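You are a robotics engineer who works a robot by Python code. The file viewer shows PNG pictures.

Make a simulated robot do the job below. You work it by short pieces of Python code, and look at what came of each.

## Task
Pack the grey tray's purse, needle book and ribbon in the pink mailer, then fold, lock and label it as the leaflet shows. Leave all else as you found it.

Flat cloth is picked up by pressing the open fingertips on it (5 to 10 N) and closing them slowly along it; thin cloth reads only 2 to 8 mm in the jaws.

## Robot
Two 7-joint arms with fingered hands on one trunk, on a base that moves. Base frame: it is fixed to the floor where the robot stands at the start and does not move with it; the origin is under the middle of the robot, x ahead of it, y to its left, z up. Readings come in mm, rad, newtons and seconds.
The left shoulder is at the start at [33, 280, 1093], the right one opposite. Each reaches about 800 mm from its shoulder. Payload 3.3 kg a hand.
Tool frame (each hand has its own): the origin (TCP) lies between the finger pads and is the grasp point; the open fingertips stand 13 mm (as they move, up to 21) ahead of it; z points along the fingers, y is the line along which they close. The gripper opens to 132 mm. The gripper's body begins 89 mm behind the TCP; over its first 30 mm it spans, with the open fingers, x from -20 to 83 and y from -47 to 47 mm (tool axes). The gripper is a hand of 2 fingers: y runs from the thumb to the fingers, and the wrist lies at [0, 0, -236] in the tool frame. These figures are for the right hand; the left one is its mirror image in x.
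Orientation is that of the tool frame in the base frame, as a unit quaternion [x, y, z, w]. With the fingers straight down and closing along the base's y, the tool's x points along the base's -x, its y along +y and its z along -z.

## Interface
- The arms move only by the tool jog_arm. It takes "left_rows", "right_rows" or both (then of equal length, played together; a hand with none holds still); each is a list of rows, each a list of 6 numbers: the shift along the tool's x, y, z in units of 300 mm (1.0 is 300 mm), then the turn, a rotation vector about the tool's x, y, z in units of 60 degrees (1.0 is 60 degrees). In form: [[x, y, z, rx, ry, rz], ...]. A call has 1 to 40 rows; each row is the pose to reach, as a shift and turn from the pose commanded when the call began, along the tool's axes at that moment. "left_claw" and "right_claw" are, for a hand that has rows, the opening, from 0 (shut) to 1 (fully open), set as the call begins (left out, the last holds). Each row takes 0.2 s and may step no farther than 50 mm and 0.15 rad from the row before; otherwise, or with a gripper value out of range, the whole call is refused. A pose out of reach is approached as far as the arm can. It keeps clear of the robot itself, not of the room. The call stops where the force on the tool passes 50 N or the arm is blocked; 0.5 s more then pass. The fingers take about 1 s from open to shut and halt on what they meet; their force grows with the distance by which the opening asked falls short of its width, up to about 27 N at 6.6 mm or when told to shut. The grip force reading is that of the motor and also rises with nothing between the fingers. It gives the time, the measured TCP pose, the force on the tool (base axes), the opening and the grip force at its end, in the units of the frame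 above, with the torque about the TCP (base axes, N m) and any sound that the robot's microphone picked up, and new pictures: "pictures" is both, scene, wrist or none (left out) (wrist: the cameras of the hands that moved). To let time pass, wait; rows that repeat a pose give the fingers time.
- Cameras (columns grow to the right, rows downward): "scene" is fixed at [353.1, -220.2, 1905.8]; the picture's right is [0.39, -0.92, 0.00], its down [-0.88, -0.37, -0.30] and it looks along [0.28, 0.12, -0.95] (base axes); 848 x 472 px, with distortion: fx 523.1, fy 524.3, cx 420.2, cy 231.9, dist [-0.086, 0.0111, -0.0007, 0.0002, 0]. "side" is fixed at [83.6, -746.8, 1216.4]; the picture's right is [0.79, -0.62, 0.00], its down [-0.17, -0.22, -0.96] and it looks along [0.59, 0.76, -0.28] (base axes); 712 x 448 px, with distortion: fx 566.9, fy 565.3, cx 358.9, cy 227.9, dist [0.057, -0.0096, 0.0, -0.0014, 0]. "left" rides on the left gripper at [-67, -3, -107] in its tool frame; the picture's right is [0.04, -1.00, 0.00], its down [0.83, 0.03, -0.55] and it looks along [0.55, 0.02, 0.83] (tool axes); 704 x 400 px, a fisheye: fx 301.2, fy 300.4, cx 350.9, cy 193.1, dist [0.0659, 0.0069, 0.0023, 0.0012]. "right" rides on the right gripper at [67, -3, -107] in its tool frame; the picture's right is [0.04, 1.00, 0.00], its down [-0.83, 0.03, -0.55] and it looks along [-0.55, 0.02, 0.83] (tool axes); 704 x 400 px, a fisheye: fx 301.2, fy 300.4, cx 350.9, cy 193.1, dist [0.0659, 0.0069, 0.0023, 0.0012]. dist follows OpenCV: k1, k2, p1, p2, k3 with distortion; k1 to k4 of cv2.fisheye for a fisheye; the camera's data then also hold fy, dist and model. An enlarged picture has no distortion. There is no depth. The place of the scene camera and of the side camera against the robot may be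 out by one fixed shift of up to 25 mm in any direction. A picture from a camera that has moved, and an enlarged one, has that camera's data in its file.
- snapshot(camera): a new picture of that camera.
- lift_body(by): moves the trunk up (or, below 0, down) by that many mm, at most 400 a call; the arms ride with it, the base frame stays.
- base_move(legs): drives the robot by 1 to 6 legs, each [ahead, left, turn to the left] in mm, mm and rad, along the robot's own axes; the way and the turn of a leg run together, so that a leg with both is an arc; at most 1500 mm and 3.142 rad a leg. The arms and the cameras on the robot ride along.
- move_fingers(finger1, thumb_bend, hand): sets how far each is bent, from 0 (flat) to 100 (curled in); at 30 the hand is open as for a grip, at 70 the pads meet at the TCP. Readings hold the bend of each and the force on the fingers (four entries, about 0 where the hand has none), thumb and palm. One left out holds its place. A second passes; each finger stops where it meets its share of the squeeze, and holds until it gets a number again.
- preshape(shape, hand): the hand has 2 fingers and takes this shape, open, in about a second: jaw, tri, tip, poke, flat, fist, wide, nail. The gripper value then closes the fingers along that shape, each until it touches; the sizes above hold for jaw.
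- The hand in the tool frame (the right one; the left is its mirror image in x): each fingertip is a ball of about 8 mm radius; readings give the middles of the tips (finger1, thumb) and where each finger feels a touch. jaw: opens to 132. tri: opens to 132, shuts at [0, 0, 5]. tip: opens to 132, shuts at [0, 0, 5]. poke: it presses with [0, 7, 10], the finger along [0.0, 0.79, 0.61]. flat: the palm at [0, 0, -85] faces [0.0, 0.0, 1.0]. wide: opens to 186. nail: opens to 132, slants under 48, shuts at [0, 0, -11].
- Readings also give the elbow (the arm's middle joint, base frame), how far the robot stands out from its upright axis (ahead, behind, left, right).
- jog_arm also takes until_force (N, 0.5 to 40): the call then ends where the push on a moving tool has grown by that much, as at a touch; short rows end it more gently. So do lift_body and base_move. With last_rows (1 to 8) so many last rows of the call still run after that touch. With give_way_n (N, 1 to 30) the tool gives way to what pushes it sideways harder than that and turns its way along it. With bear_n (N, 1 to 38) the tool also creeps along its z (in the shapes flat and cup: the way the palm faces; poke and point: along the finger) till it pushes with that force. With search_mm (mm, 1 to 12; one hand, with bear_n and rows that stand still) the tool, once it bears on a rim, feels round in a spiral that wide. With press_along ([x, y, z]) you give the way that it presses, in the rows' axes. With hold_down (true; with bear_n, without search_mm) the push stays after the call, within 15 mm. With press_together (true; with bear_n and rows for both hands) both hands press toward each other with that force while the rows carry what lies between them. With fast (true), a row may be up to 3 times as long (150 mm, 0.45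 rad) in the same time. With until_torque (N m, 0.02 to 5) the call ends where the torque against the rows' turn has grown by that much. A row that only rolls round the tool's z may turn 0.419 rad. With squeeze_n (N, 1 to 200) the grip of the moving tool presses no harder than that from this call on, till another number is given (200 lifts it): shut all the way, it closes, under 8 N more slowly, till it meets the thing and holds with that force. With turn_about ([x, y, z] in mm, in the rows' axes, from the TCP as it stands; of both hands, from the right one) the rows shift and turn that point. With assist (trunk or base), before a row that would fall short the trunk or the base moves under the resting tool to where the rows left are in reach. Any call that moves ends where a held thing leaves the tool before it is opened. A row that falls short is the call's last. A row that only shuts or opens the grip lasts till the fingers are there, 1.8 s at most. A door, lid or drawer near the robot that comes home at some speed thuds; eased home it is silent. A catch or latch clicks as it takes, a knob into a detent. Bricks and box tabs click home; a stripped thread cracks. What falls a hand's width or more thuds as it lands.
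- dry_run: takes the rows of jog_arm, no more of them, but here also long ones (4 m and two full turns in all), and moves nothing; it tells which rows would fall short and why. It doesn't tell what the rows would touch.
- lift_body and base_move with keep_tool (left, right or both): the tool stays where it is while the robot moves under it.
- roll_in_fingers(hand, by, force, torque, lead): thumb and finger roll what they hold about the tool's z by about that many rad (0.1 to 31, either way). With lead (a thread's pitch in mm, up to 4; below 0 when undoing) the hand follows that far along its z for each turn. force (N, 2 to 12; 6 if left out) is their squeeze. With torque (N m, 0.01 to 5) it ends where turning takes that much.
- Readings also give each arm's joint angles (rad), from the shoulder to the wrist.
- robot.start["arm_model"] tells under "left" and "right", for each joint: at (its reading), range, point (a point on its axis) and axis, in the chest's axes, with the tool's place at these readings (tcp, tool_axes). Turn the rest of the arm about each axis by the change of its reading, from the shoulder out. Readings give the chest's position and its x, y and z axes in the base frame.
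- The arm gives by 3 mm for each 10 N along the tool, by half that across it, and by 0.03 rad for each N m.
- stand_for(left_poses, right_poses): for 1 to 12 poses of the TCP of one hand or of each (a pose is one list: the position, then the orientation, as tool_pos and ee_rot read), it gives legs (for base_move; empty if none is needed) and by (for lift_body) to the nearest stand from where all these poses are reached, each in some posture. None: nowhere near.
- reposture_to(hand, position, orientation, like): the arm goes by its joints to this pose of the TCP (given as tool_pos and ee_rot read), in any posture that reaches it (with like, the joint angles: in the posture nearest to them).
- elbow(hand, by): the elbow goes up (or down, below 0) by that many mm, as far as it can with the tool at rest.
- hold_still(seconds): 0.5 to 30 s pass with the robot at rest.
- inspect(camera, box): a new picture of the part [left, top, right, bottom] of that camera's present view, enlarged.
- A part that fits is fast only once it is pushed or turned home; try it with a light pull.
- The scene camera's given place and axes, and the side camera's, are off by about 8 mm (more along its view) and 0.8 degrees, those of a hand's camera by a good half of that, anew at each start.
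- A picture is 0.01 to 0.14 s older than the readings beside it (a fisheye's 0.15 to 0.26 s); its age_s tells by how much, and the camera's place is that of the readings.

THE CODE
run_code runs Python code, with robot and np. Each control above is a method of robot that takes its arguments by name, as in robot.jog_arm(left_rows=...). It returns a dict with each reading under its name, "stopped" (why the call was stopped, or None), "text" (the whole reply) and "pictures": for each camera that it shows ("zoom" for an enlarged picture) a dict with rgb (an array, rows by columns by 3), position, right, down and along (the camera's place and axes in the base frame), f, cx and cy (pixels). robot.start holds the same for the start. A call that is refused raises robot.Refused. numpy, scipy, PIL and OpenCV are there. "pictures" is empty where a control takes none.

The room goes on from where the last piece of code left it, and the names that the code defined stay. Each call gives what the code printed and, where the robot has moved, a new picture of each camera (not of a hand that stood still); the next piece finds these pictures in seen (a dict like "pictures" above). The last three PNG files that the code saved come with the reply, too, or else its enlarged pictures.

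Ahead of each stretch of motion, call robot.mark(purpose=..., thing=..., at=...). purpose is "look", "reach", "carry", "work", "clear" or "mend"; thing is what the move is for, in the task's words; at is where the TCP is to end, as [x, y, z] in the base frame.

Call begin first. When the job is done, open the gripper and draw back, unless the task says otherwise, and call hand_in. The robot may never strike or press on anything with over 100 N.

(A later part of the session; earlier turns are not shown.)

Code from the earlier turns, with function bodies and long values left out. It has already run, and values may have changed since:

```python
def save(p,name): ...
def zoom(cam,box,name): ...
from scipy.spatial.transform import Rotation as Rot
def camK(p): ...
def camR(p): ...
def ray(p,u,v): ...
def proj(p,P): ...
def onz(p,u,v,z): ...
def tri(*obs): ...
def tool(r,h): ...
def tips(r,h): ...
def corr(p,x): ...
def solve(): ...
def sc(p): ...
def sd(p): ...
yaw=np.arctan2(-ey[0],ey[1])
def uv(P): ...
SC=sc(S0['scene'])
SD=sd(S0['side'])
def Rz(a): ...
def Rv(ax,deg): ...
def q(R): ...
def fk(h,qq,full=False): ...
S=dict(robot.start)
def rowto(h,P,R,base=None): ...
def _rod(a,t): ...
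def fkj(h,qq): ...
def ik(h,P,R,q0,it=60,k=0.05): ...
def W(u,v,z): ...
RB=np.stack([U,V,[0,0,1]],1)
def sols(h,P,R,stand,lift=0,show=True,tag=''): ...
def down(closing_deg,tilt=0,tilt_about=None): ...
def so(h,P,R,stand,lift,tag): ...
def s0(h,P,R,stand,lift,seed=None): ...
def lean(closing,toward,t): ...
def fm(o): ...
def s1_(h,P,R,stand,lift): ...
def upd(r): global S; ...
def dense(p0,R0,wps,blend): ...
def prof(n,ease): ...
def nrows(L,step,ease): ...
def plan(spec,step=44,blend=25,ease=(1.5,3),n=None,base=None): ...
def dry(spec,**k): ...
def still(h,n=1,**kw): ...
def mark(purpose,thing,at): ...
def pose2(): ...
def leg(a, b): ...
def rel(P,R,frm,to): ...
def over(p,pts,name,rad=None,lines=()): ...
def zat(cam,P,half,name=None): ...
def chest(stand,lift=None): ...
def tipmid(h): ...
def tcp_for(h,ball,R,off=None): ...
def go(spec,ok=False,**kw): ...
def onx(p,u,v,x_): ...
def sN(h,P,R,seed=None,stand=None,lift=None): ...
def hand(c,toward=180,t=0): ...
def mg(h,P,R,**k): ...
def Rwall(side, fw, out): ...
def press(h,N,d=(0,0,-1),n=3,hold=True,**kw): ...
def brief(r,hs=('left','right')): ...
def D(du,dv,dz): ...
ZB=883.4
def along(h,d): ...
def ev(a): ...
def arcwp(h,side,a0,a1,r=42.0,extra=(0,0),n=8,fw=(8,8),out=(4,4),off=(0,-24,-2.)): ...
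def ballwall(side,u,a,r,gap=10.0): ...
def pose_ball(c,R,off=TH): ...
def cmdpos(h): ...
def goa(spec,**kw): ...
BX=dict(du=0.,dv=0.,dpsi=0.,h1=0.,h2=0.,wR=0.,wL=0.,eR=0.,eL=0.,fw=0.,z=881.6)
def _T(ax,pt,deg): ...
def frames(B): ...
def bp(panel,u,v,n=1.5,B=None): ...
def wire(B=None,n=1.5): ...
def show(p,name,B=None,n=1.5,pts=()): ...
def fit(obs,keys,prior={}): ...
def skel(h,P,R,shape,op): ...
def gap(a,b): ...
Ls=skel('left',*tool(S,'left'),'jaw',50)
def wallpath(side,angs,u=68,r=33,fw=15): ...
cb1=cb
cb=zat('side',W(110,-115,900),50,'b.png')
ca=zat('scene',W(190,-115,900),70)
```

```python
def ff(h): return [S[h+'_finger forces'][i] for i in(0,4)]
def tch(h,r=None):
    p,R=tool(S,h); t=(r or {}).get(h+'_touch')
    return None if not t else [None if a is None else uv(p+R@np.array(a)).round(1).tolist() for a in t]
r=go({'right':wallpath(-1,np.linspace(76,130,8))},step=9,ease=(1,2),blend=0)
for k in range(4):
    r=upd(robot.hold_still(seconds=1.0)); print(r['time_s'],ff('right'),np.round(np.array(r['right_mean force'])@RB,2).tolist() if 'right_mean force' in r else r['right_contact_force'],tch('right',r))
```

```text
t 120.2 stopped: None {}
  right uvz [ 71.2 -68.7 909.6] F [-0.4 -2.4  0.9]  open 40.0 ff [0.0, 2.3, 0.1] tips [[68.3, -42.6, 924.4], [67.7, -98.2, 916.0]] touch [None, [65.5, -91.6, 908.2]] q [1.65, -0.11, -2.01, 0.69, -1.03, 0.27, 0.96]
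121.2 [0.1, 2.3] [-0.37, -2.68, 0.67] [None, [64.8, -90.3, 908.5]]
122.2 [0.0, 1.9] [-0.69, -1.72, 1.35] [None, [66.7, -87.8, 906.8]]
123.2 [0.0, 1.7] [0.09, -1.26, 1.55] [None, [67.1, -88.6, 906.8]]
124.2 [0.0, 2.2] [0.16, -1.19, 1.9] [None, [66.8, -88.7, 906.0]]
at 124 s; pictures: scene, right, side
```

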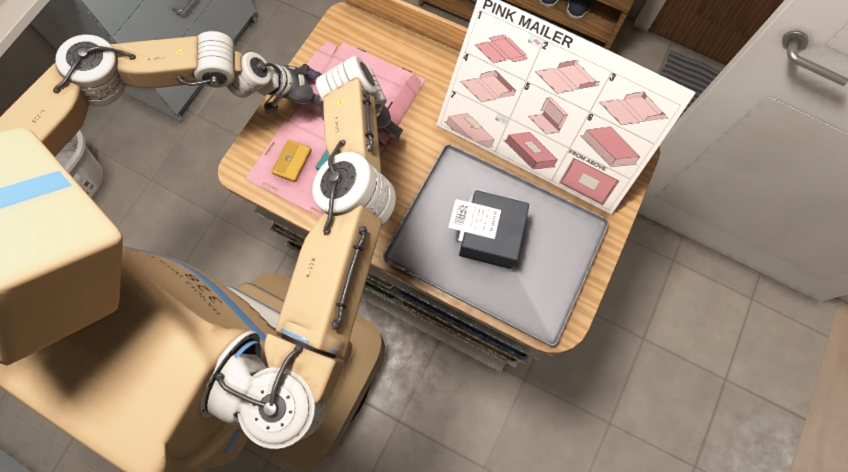

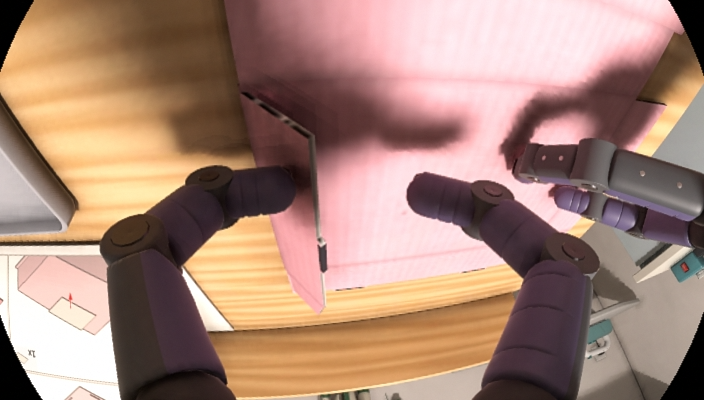

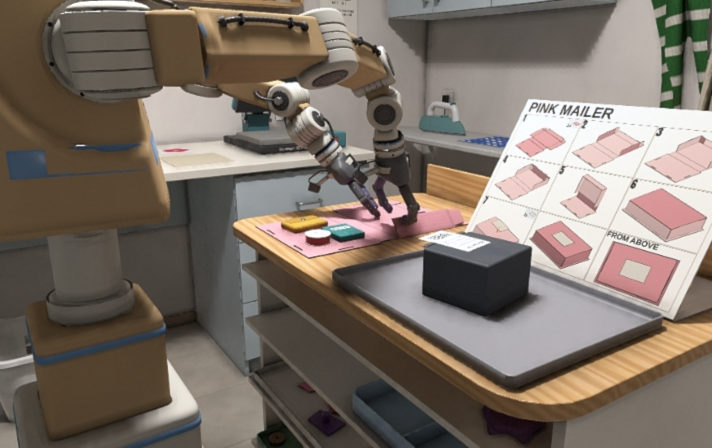

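```python
r=go({'right':wallpath(-1,np.linspace(138,160,4))},step=6,ease=(1,2),blend=0,hold=2)
cb1=zat('side',W(110,-115,900),50,'a.png')
r=go({'right':wallpath(-1,np.linspace(150,70,9))},step=11,ease=(1,2),blend=0,hold=1)
cc=zoom('right',[240,60,440,260],'c.png')
cb=zat('side',W(110,-115,900),50,'b.png')
```

```text
t 126.6 stopped: None {}
  right uvz [ 68.1 -62.3 903.3] F [ -1.6 -11.7  10.5] mean [-0.82, -11.73, 10.67] open 41.5 ff [0.0, 16.7, 0.0] tips [[64.9, -38.2, 921.0], [65.4, -93.3, 907.6]] touch [None, [61.6, -84.9, 899.0]] q [1.62, 0.02, -1.91, 0.83, -0.96, 0.2, 0.97]
t 129.1 stopped: None {}
  right uvz [ 71.3 -95.1 899.4] F [ 0.4 -0.2  0.7]  open 39.3 ff [0.0, 0.1, 0.0] tips [[68.1, -68.1, 912.4], [68.8, -123.6, 907.1]]  q [1.65, -0.06, -2.01, 0.73, -1.06, 0.22, 0.92]
at 129 s; pictures: scene, right, side, a.png, c.png, b.png
```

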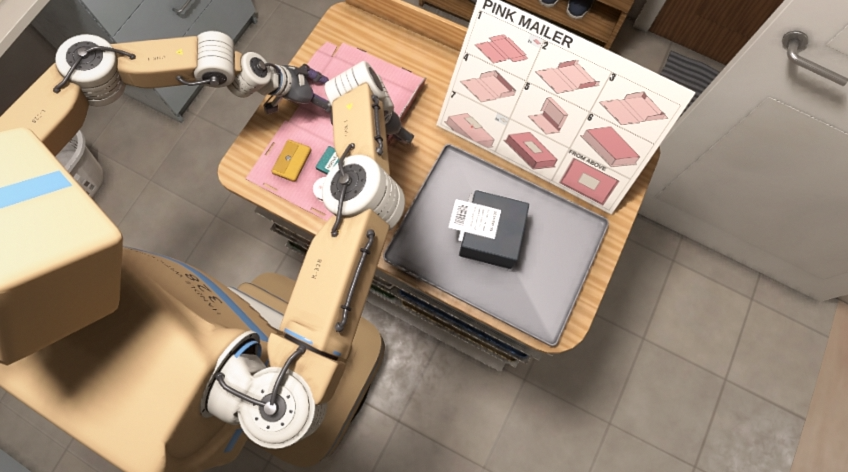

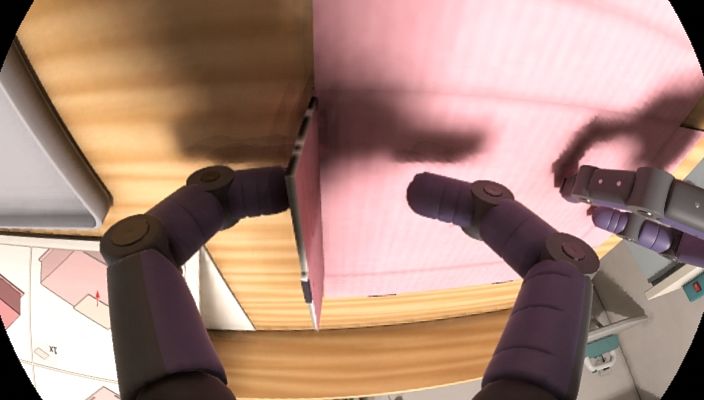

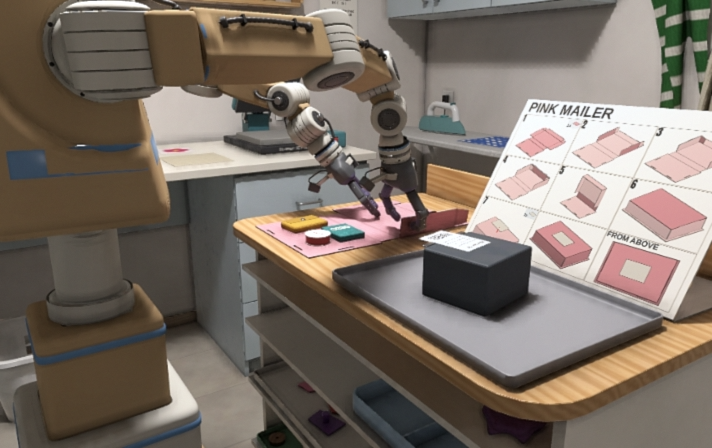

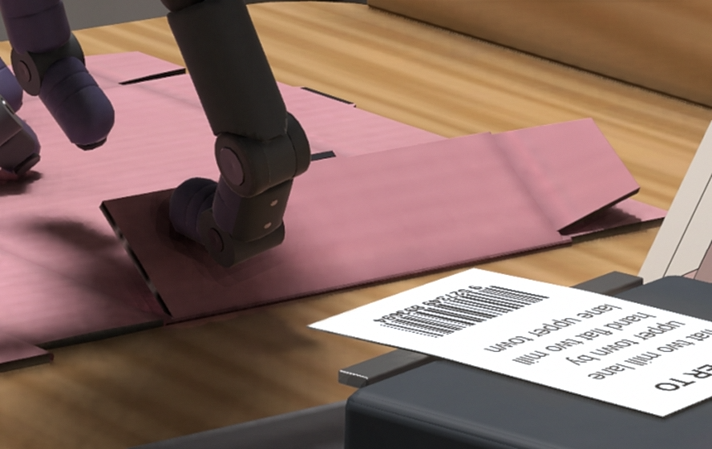

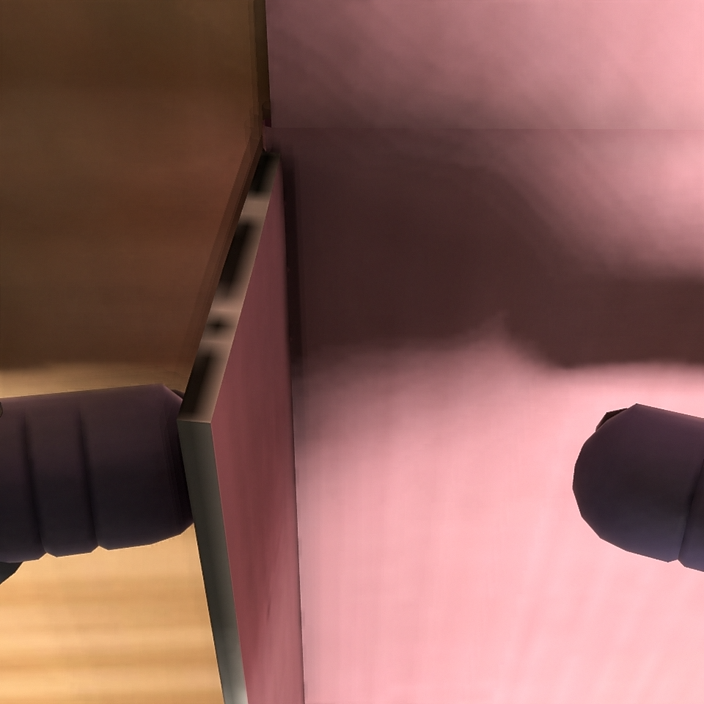

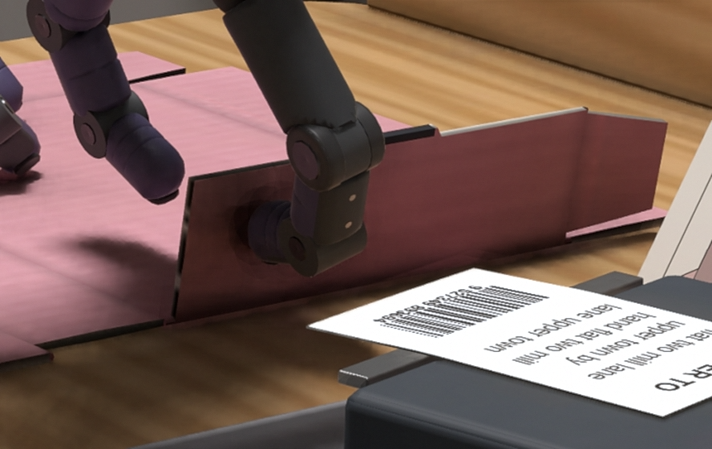

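```python
BX['wR']=140
fit([(cb1,(106,202),('wR',47.5,-153.8,-1.5)),(cb1,(493,132),('wR',193,-153.8,-1.5)),(cb1,(172,317),('wR',47.5,-111.3,-1.5))],['wR'])
BX['wR']=86
fit([(cb,(193,180),('wR',47.5,-153.8,-1.5)),(cb,(588,111),('wR',193,-153.8,-1.5)),(cb,(175,321),('wR',47.5,-111.3,-1.5))],['wR'])
ca=zat('scene',W(190,-115,900),70,'c.png'); show(ca,'a.png'); show(cb,'b.png',n=-1.5)
```

```text
{'wR': 142.7} res mm [0.9, 0.9, 1.6, 1.0, 1.9, 1.5]
{'wR': 85.5} res mm [-0.5, 1.0, -0.5, 0.6, 1.4, 1.8]
at 129 s; pictures: c.png, a.png, b.png
```

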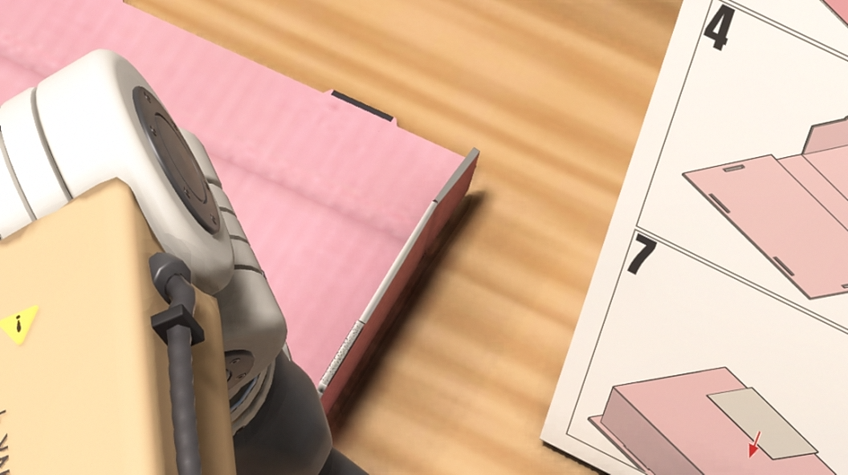

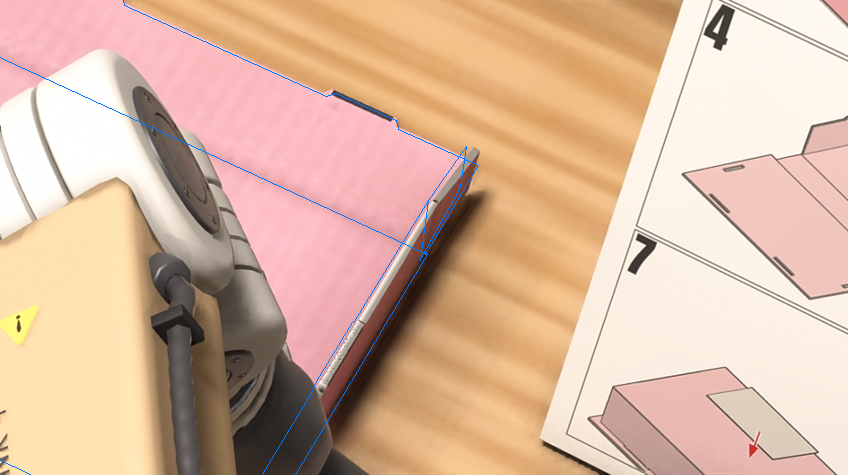

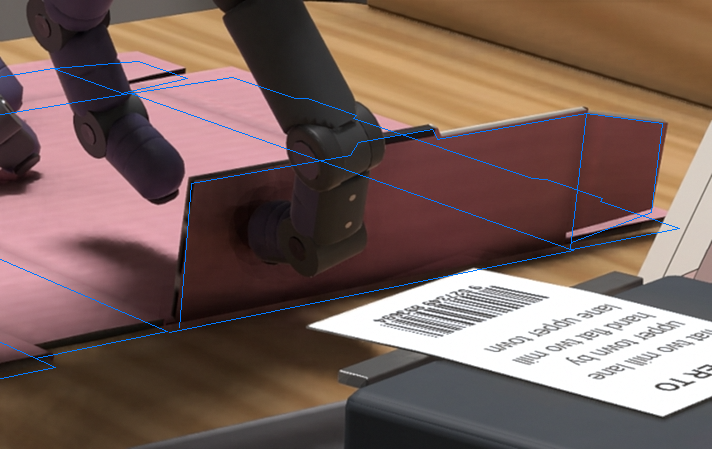

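```python
for nm,a,b in[('tab far end',(361,322),(434,130)),('wall far top',(435,201),(586,109)),('ear tip top',(476,150),(667,122))]:
    P,e=tri((ca,*a),(cb,*b)); print(nm,uv(P),e)
# calibrate the right hand camera on the blank's flat corners
def tcam(p,x,h='right',pose=None):
    P,R=pose or tool(S,h); xx=np.r_[R@x[:3],R@x[3:6]]; return corr(p,xx)
rp=robot.snapshot(camera='right')['pictures']['right']
c1=zoom('right',[280,0,400,120],'a.png'); c2=zoom('right',[290,250,410,370],'b.png'); c3=zoom('right',[440,240,560,360],'c.png')
```

```text
tab far end [ 135.3 -115.7  926. ] [0.4, 0.4]
wall far top [ 193.4 -115.6  924.2] [0.1, 0.1]
ear tip top [ 224.8 -116.8  916. ] [0.3, 0.3]
at 129 s; pictures: a.png, b.png, c.png
```

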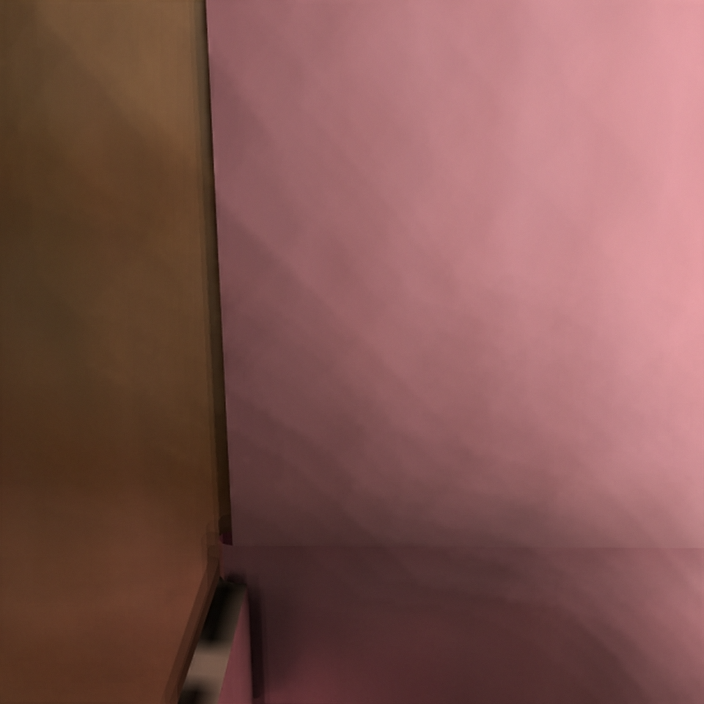

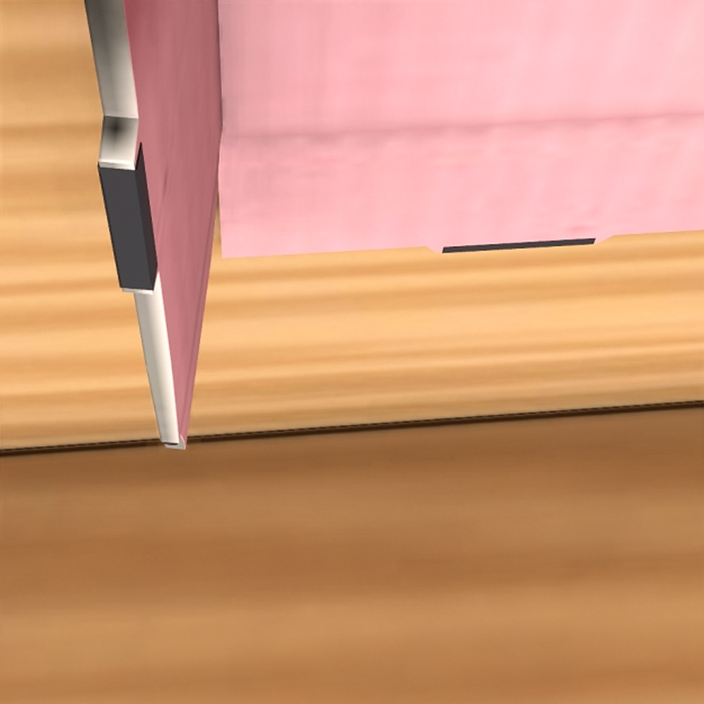

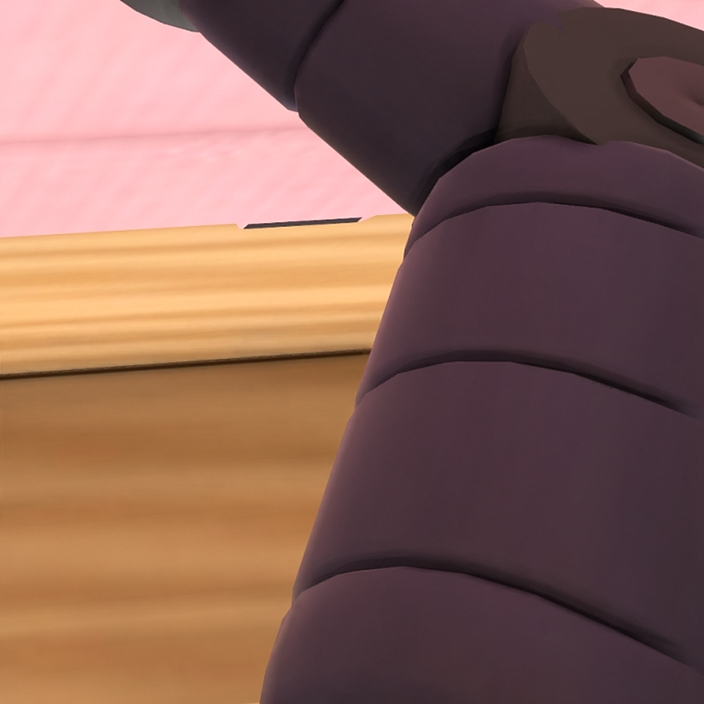

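```python
r=go({'right':wallpath(-1,np.linspace(84,141,8))},step=11,ease=(1,2),blend=0)
for k in range(2):
    r=upd(robot.hold_still(seconds=2.0)); print(r['time_s'],ff('right'),np.round(np.array(r['right_mean force'])@RB,2).tolist(),tch('right',r))
cb1=zat('side',W(110,-115,900),50,'a.png')
r=go({'right':wallpath(-1,np.linspace(132,76,8))},step=11,ease=(1,2),blend=0,hold=1)
cb=zat('side',W(110,-115,900),50,'b.png')
ca=zat('scene',W(190,-115,900),70,'c.png')
```

```text
t 130.9 stopped: None {}
  right uvz [ 70.7 -63.5 905.9] F [ 0.7 -2.5  1.8]  open 40.0 ff [0.1, 3.5, 0.1] tips [[67.4, -38.2, 921.8], [68.3, -92.7, 910.5]] touch [None, [66.2, -85.5, 902.5]] q [1.63, -0.05, -1.94, 0.74, -1.02, 0.22, 0.94]
133.0 [0.1, 3.8] [0.82, -2.84, 2.31] [None, [64.8, -85.0, 903.3]]
135.0 [0.0, 3.6] [0.57, -2.02, 2.54] [None, [65.3, -86.1, 903.3]]
t 137.0 stopped: None {}
  right uvz [  70.6 -100.6  902.2] F [-0.9  0.   0.3]  open 39.6 ff [0.0, 0.1, 0.0] tips [[67.5, -73.4, 914.8], [67.3, -129.1, 912.2]]  q [1.65, -0.07, -2.0, 0.72, -1.09, 0.21, 0.9]
at 137 s; pictures: scene, right, side, a.png, b.png, c.png
```

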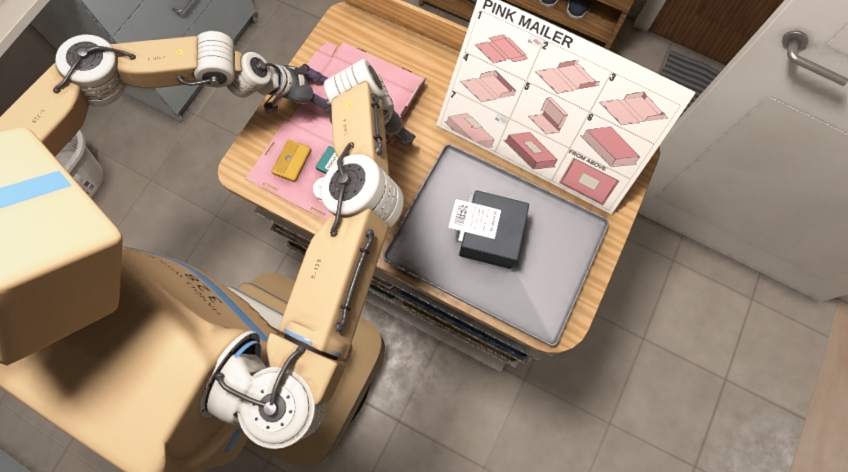

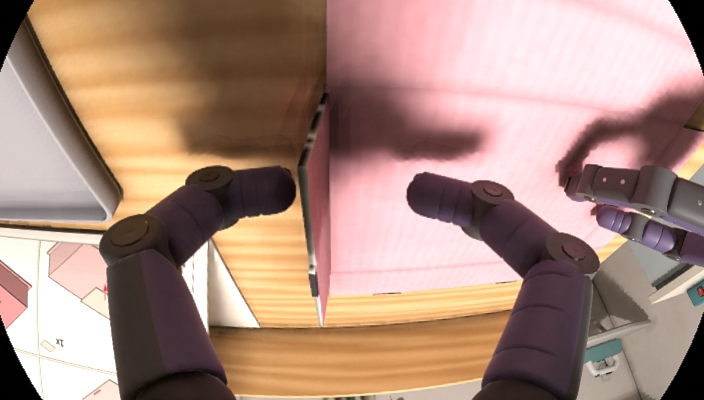

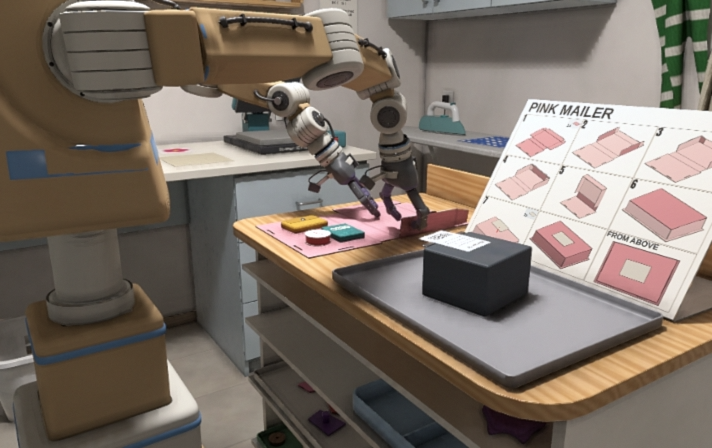

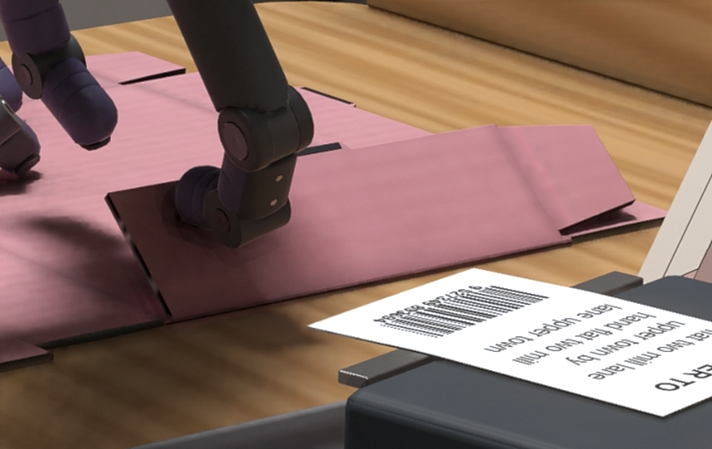

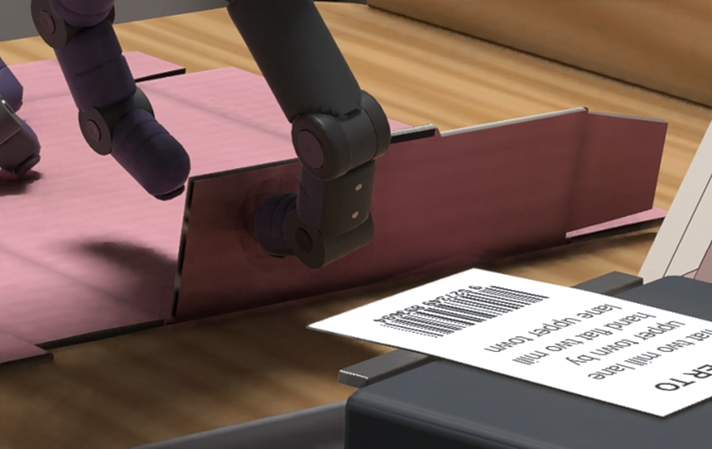

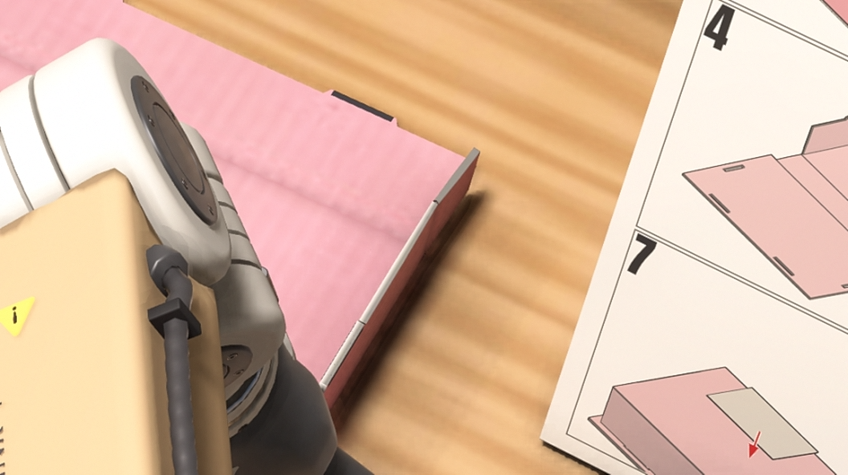

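```python
BX['wR']=84.5
print('panel corner',onz(SC,35,331,0),uv(onz(SC,35,331,0)),uv(onz(SC,35,331,400)))
print('worktop edge',tri((SD,375,155),(SD,375,155))[0][:0],[uv(onz(SC,*a,900)) for a in[(0,47),(47,0)]],[uv(onz(SD,*a,900)) for a in[(0,192),(375,152)]])
print('cab',uv(np.array([965.6,1119.4,0])),'basket',uv(onz(SC,103,180,300)),uv(onz(SC,60,245,300)))
L0=robot.start['pictures']['left']
for z in(0,):print('left cam: panel',[uv(onz(L0,*a,z)) for a in[(192,135),(85,135),(130,125),(155,75)]])
def STB(u0,v0,h=-90): return (*W(u0,v0,0)[:2],yaw+np.radians(h))
for lift in (130,200):
 for u0 in (-20,40,100):
  k=dict(stand=STB(u0,480),lift=lift)
  print('lift',lift,'u0',u0)
  print('  L wall',mg('left',W(165,135,880),hand(90,90,4),**k),mg('left',W(165,63,906),hand(90,90,12),**k),'earL',mg('left',W(190,122,910),hand(180,90,0),**k),mg('left',W(158,106,910),hand(145,55,5),**k),
    'earR',[mg('left',W(190,-122,910),hand(180,90,t),**k) for t in(15,25)],mg('left',W(158,-106,910),hand(215,90,20),**k),'front',mg('left',W(220,0,880),hand(180,0,4),**k),mg('left',W(220,90,880),hand(180,0,4),**k))
  print('  R hold',[mg('right',W(75,0,897),hand(c_-90,c_,40),**k) for c_ in(130,150,170)],[mg('right',W(75,0,897),hand(c_+90,c_,40),**k) for c_ in(130,150,170)])
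```

```text
panel corner [ -30.8 1197.4    0. ] [-875.1  974.7    0. ] [-771.9  684.2  400. ]
worktop edge [] [array([-155.3,  872.3,  900. ]), array([  9.5, 856.5, 900. ])] [array([-587. ,  661.3,  900. ]), array([562.7, 723.1, 900. ])]
cab [124.4 980.6   0. ] basket [-271.5  874.6  300. ] [-529.6  863.5  300. ]
left cam: panel [array([-879.6,  968.4,    0. ]), array([-861.6, 1610.5,    0. ]), array([-821.9, 1292.9,    0. ]), array([-602.9, 1093.8,    0. ])]
lift 130 u0 -20
  L wall 0.41(0.0) 0.42(-0.1) earL 0.39(1.5) 0.43(0.9) earR ['0.27(0.8)', '0.49(0.9)'] 0.41(1.5) front 0.39(0.9) 0.40(1.2)
  R hold ['0.37(0.2)', '0.44(-0.1)', '0.39(-0.5)'] ['0.30(-2.5)', '0.35(2.6)', '0.37(2.5)']
lift 130 u0 40
  L wall 0.43(0.2) 0.42(0.0) earL 0.42(1.6) 0.44(1.0) earR ['0.30(-0.5)', '0.44(0.9)'] 0.28(1.5) front 0.40(1.0) 0.43(1.4)
  R hold ['0.54(0.3)', '0.62(-0.1)', '0.60(-0.5)'] ['0.49(-2.5)', '0.29(2.7)', '0.45(2.6)']
lift 130 u0 100
  L wall 0.35(0.2) 0.35(0.1) earL 0.43(1.7) 0.39(1.1) earR ['0.13(-0.9)', '0.26(0.2)'] 0.00(1.9) front 0.39(1.1) 0.44(1.5)
  R hold ['0.68(0.5)', '0.67(0.1)', '0.63(-0.3)'] ['0.46(-2.5)', '0.23(2.8)', '0.44(2.6)']
lift 200 u0 -20
  L wall 0.42(-0.1) 0.44(-0.2) earL 0.40(1.4) 0.44(0.8) earR ['0.41(-0.7)', '0.58(0.7)'] 0.46(1.4) front 0.43(0.8) 0.44(1.1)
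  R hold ['0.36(-0.1)', '0.41(-0.4)', '0.31(-0.3)'] ['0.30(2.5)', '0.37(2.5)', '0.29(2.4)']
lift 200 u0 40
  L wall 0.42(0.0) 0.42(-0.1) earL 0.41(1.5) 0.44(0.9) earR ['0.26(-0.9)', '0.44(0.2)'] 0.20(1.5) front 0.42(0.9) 0.44(1.2)
  R hold ['0.57(-0.1)', '0.61(-0.3)', '0.53(-0.7)'] ['0.45(2.5)', '0.47(2.5)', '0.52(2.4)']
lift 200 u0 100
  L wall 0.34(0.1) 0.34(-0.1) earL 0.41(1.6) 0.38(1.0) earR ['-0.13(-1.2)', '0.26(-0.2)'] -0.09(1.8) front 0.34(1.0) 0.44(1.3)
  R hold ['0.76(-0.0)', '0.76(-0.4)', '0.67(-0.7)'] ['0.49(2.5)', '0.43(2.6)', '0.59(2.4)']
at 137 s; pictures: none, as the robot has not moved
```

```python
SB=STB(15,485)
RLw=hand(90,90,4); RRh=hand(60,150,40)
pL,RL_=tool(S,'left'); pR,RR_=tool(S,'right')
tl=rel(W(165,150,985),RLw,SB,pose2()); tr=rel(W(35,25,985),RRh,SB,pose2())
print(uv(tl[0]),uv(tr[0]),gap(skel('left',*tl,'jaw',132),skel('right',*tr,'jaw',132)))
mark('clear','right side wall of the mailer',tr[0])
spec={'left':[(pL+D(-15,10,55),RL_),tl],'right':[(pR+D(0,0,60),RR_),tr]}
rows=plan(spec,step=44,blend=25)
for a,b in zip(rows['left_rows'],rows['right_rows']):
    print(gap(skel('left',pL+RL_@np.array(a[:3])*300,RL_@Rot.from_rotvec(np.array(a[3:])*np.pi/3).as_matrix(),'jaw',60),skel('right',pR+RR_@np.array(b[:3])*300,RR_@Rot.from_rotvec(np.array(b[3:])*np.pi/3).as_matrix(),'nail',40))[0],end=' ')
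dry(spec,step=44,blend=25)
```

```text
[-165.7  158.1  985. ] [-40.2  28.6 985. ] (72.7, 23, 0)
50.0 59.1 65.4 69.2 74.1 80.0 87.1 95.3 101.8 98.8 96.9 96.2 96.0 13 rows: ['every row is in reach', 'left fingertips at the last pose, as now bent (base frame): [[579.0, 329.0, 972.0], [641.0, 323.0, 974.0]]']
at 137 s; pictures: scene, side
```

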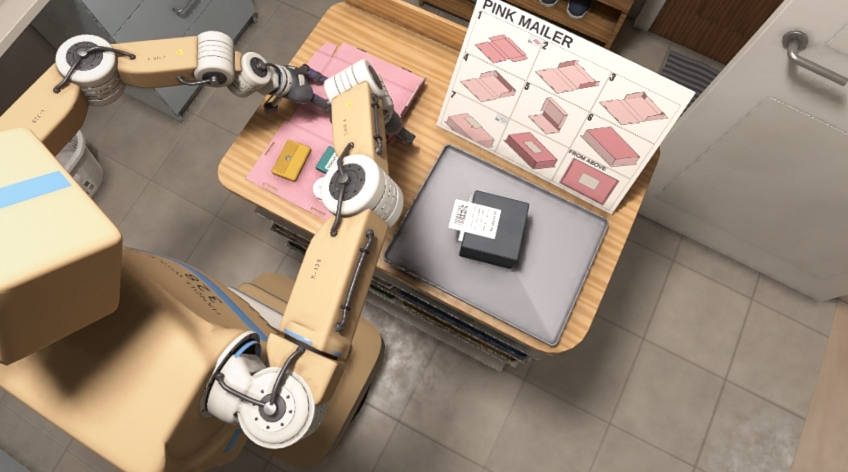

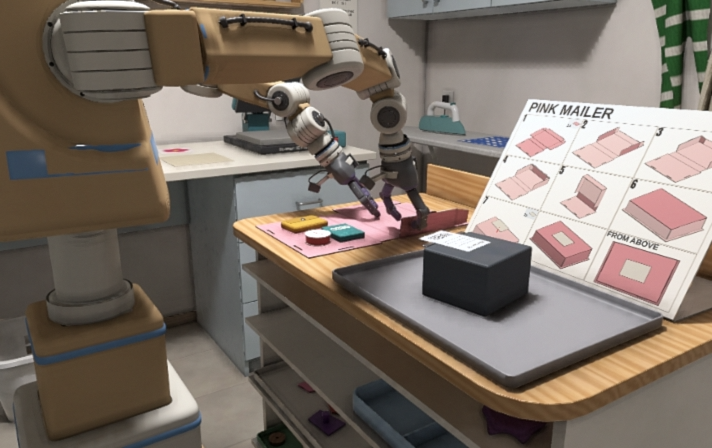

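```python
spec={'left':[(pL+D(0,0,45),RL_),tl],'right':[(pR+D(0,0,62),RR_),tr]}
r=goa(spec,step=44,blend=18)
ca=zat('scene',W(60,0,885),135); show(ca,'a.png')
lp=robot.snapshot(camera='left')['pictures']['left']; save(lp,'b.png')
```

```text
t 140.1 stopped: None {}
  left uvz [-162.6  158.3  991. ] F [ 0.7 -0.3  0.1]  open 59.6 ff [0.0, 0.0, 0.0] tips [[-200.5, 158.3, 983.4], [-123.7, 158.7, 988.1]]  q [2.05, 0.32, -1.85, 2.07, -1.25, 0.26, 0.16]
  right uvz [-40.2  28.2 984.6] F [ 0.1  0.4 -0.6]  open 39.6 ff [0.0, 0.1, 0.0] tips [[-68.2, 35.7, 993.0], [-20.0, 7.5, 994.0]]  q [1.77, 0.3, -1.86, 1.76, -0.67, -0.15, 0.39]
at 140 s; pictures: scene, right, left, side, a.png, b.png
```

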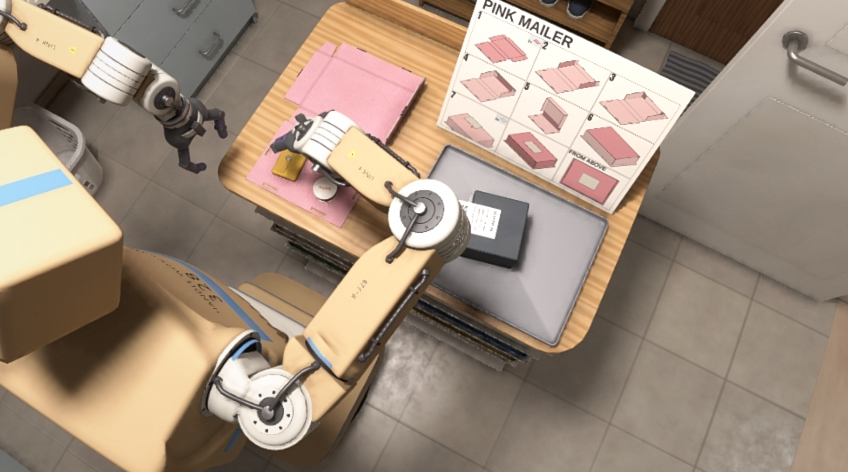

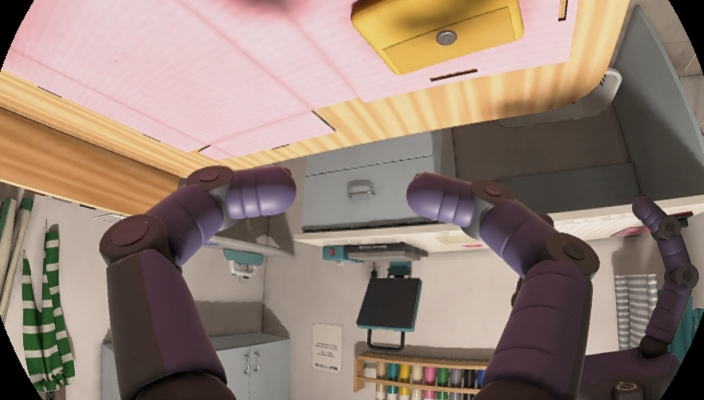

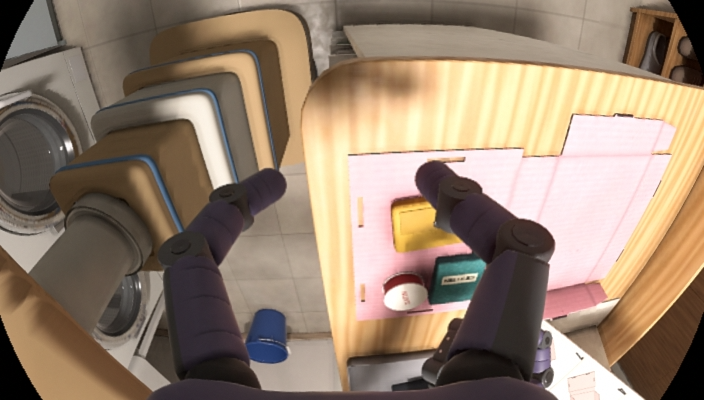

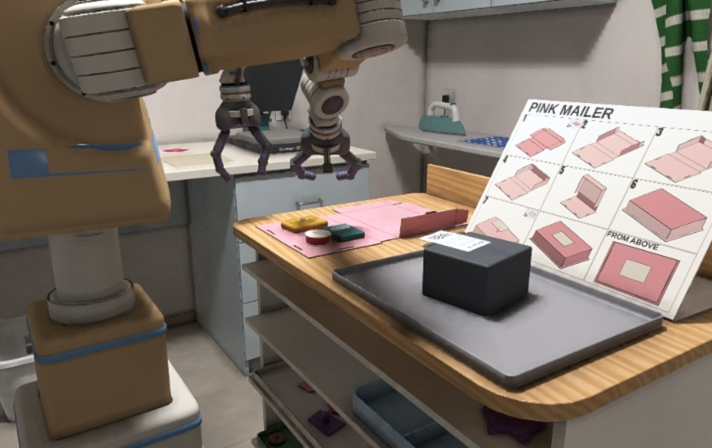

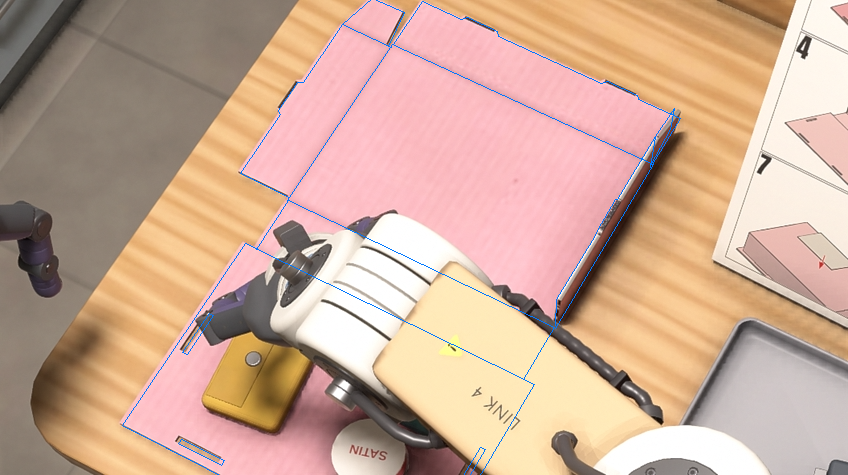

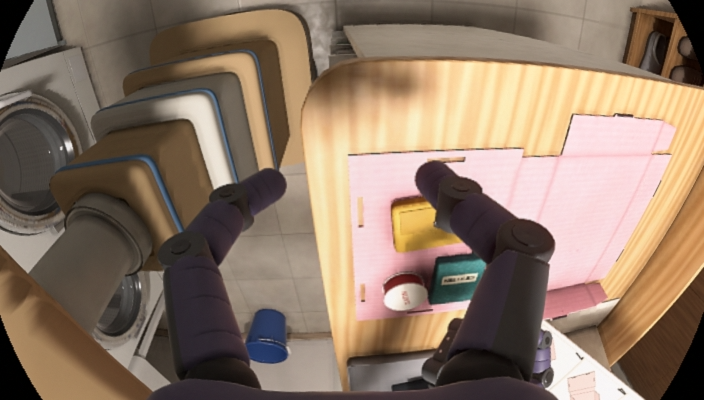

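```python
print([uv(onz(lp,*a,0)) for a in[(343,26),(430,24),(510,36)]], 'top edge',[uv(onz(lp,*a,880)) for a in[(400,57),(520,63),(640,80)]],'base',[uv(onz(lp,*a,280)) for a in[(310,60),(280,11),(200,15)]])
c0=pose2(); A1=STB(-505,170,0); A2=STB(-170,505,-90)
legs=[leg(c0,A1),leg(A1,A2),leg(A2,SB)]; print(np.round(legs,3).tolist())
```

```text
[array([-135.1,  178.5,    0. ]), array([169.5, 184.3,   0. ]), array([491.8, 161.1,   0. ])] top edge [array([-121.3,  195. ,  880. ]), array([-23.7, 194.1, 880. ]), array([123.9, 192.7, 880. ])] base [array([-233.7,  107.2,  280. ]), array([-299.4,  240.8,  280. ]), array([-511.3,  260.6,  280. ])]
[[-4.55, 163.358, -0.004], [-0.0, 526.217, -1.571], [20.0, 185.0, 0.0]]
at 140 s; pictures: none, as the robot has not moved
```

```python
mark('reach','left side wall of the mailer',W(165,150,985))
r=upd(robot.base_move(legs=legs)); brief(r); print(uv(np.r_[pose2()[:2],0]),np.degrees(pose2()[2]-yaw))
```

```text
t 146.9 stopped: None {'cut short': 'leg 2'}
  left uvz [164.  141.6 989.6] F [-0.7  0.1  0.4]  open 59.6 ff [0.0, 0.1, 0.1] tips [[165.1, 179.6, 982.1], [163.2, 102.8, 986.6]]  q [2.05, 0.32, -1.85, 2.07, -1.25, 0.26, 0.15]
  right uvz [ 29.5  20.7 985.5] F [-0.  -0.9  0. ]  open 39.6 ff [0.1, 0.1, 0.1] tips [[37.5, 48.5, 993.9], [8.4, 0.9, 995.0]]  q [1.77, 0.3, -1.86, 1.76, -0.67, -0.15, 0.39]
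[ 17.2 477.8   0. ] -90.70072056944582
at 147 s; pictures: scene, right, left, side
```

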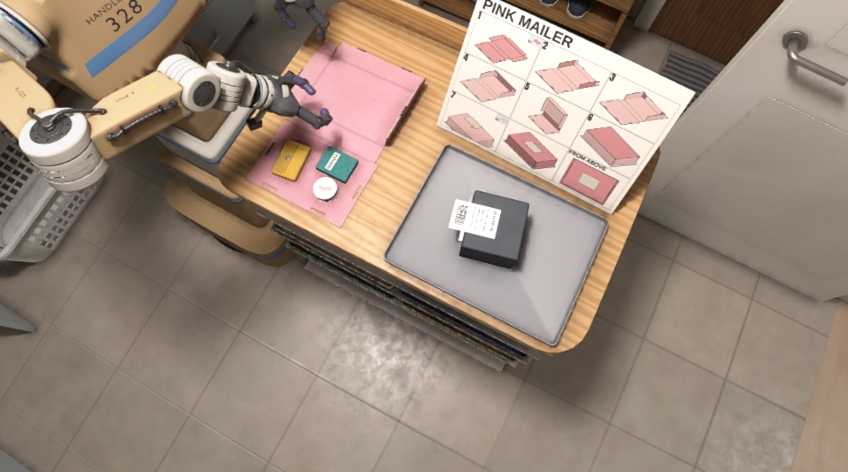

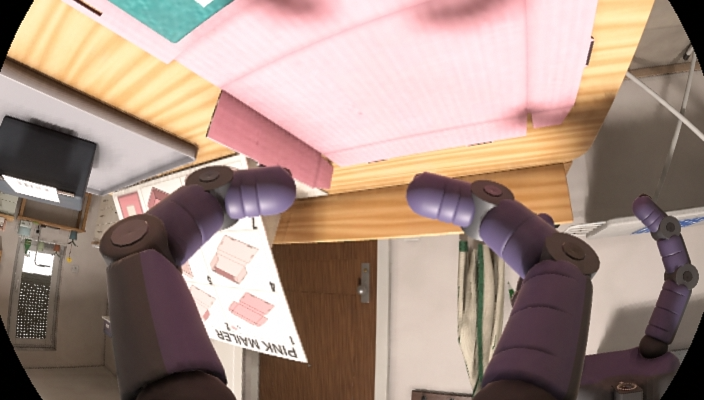

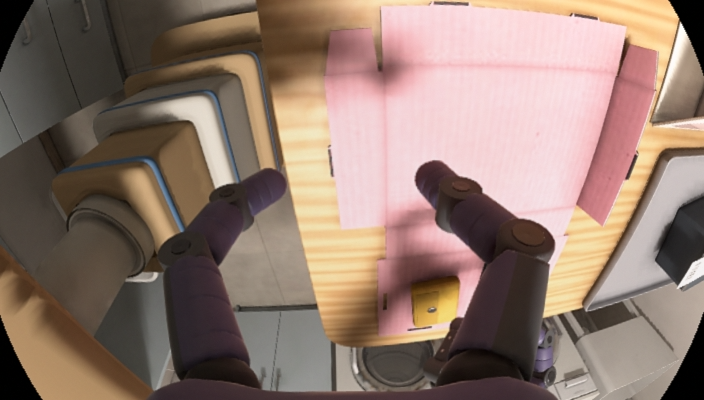

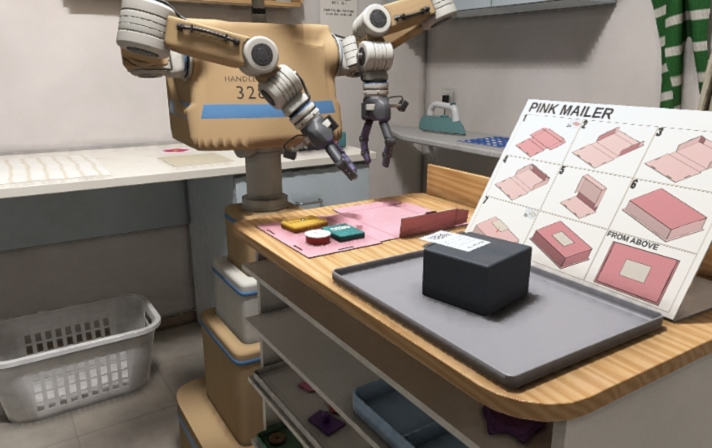

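```python
print([l for l in r['text'].split('\n') if not l.startswith(('left_','right_'))])
TT=tips(S,'left')+tips(S,'right'); m=np.mean(TT,0)
ca=zat('scene',m,90);cb=zat('side',m,60)
show(ca,'a.png',pts=TT);show(cb,'b.png',pts=TT)
show(seen['left'],'c.png')
```

```text
['time_s: 146.9', 'trunk travel left (down, up): [-509.0, 252.0]', 'robot x, y, heading: [816.6, 627.4, -1.667]', 'stands out: [511.0, 305.0, 409.0, 400.0]', 'chest position: [819.1, 622.3, 1227.4]', 'chest axes: [[-0.0968, -0.9951, -0.0218], [0.9953, -0.0968, -0.0009], [-0.0013, -0.0218, 0.9998]]', 'cut short: leg 2']
at 147 s; pictures: a.png, b.png, c.png
```

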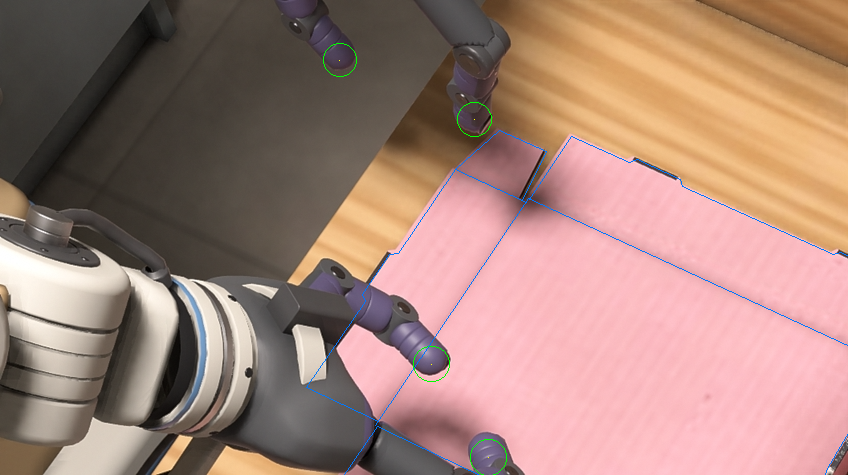

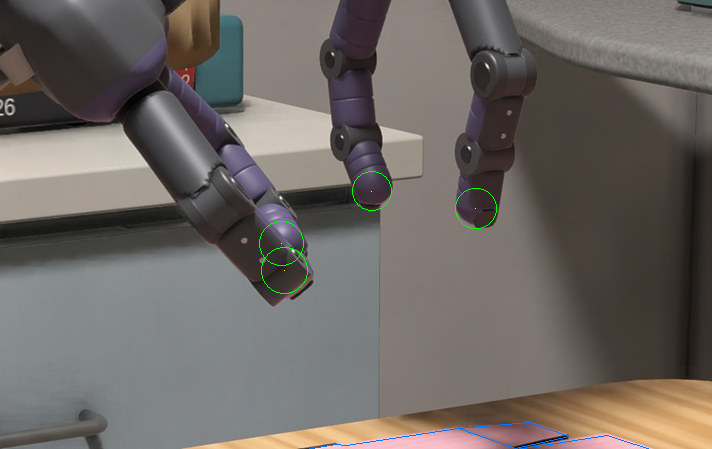

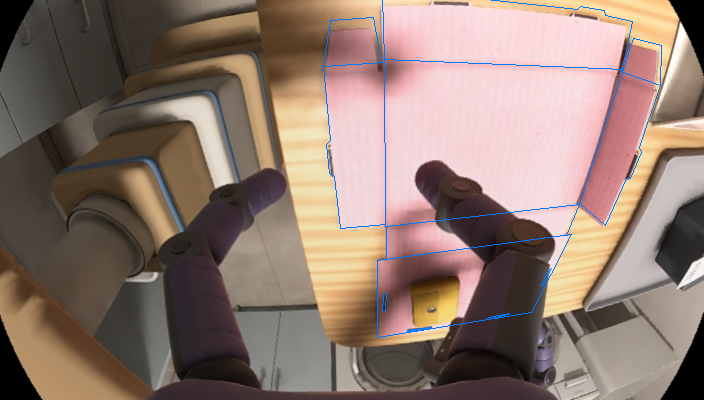

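```python
mark('reach','left side wall of the mailer',W(165,135,880))
upd(robot.preshape(shape='jaw',hand='right')); upd(robot.preshape(shape='nail',hand='left'))
FO=np.array([0,28,-10.5])
hb=W(78,-5,ZB+9.3)
tL=pose_ball(W(165,164,893),RLw,FO)
pL,RL_=tool(S,'left')
spec={'right':[(tcp_for('right',hb+[0,0,40],RRh,[0,0,5]),RRh),(tcp_for('right',hb+[0,0,3],RRh,[0,0,5]),RRh)],'left':[(pL+D(0,0,-5),RL_),(tL[0]+[0,0,25],RLw),tL]}
print(gap(skel('left',*tL,'nail',39),skel('right',*spec['right'][-1],'jaw',50)), gap(skel('left',*pose_ball(ballwall(1,165,143,33),hand(90,90,12),FO),'nail',39),skel('right',*spec['right'][-1],'jaw',50)))
r=go(spec,n=12,blend=10,left_claw=0.30,right_claw=0.38)
```

```text
(68.5, 34, 9) (58.0, 22, 0)
t 151.7 stopped: None {}
  right uvz [ 76.   -4.4 898.6] F [ 0.6 -0.5  0.6]  open 50.1 ff [0.0, 0.0, 0.1] tips [[95.7, 22.7, 894.4], [61.9, -34.3, 894.8]]  q [1.55, 0.1, -1.93, 1.4, -0.52, -0.15, 0.21]
  left uvz [164.6 135.  883.7] F [-1.  -0.3  0.5]  open 39.8 ff [0.0, 0.0, 0.1] tips [[164.4, 163.5, 892.9], [164.2, 107.8, 896.1]]  q [1.8, 0.26, -2.04, 1.98, -1.13, -0.04, 0.12]
at 152 s; pictures: scene, right, left, side
```

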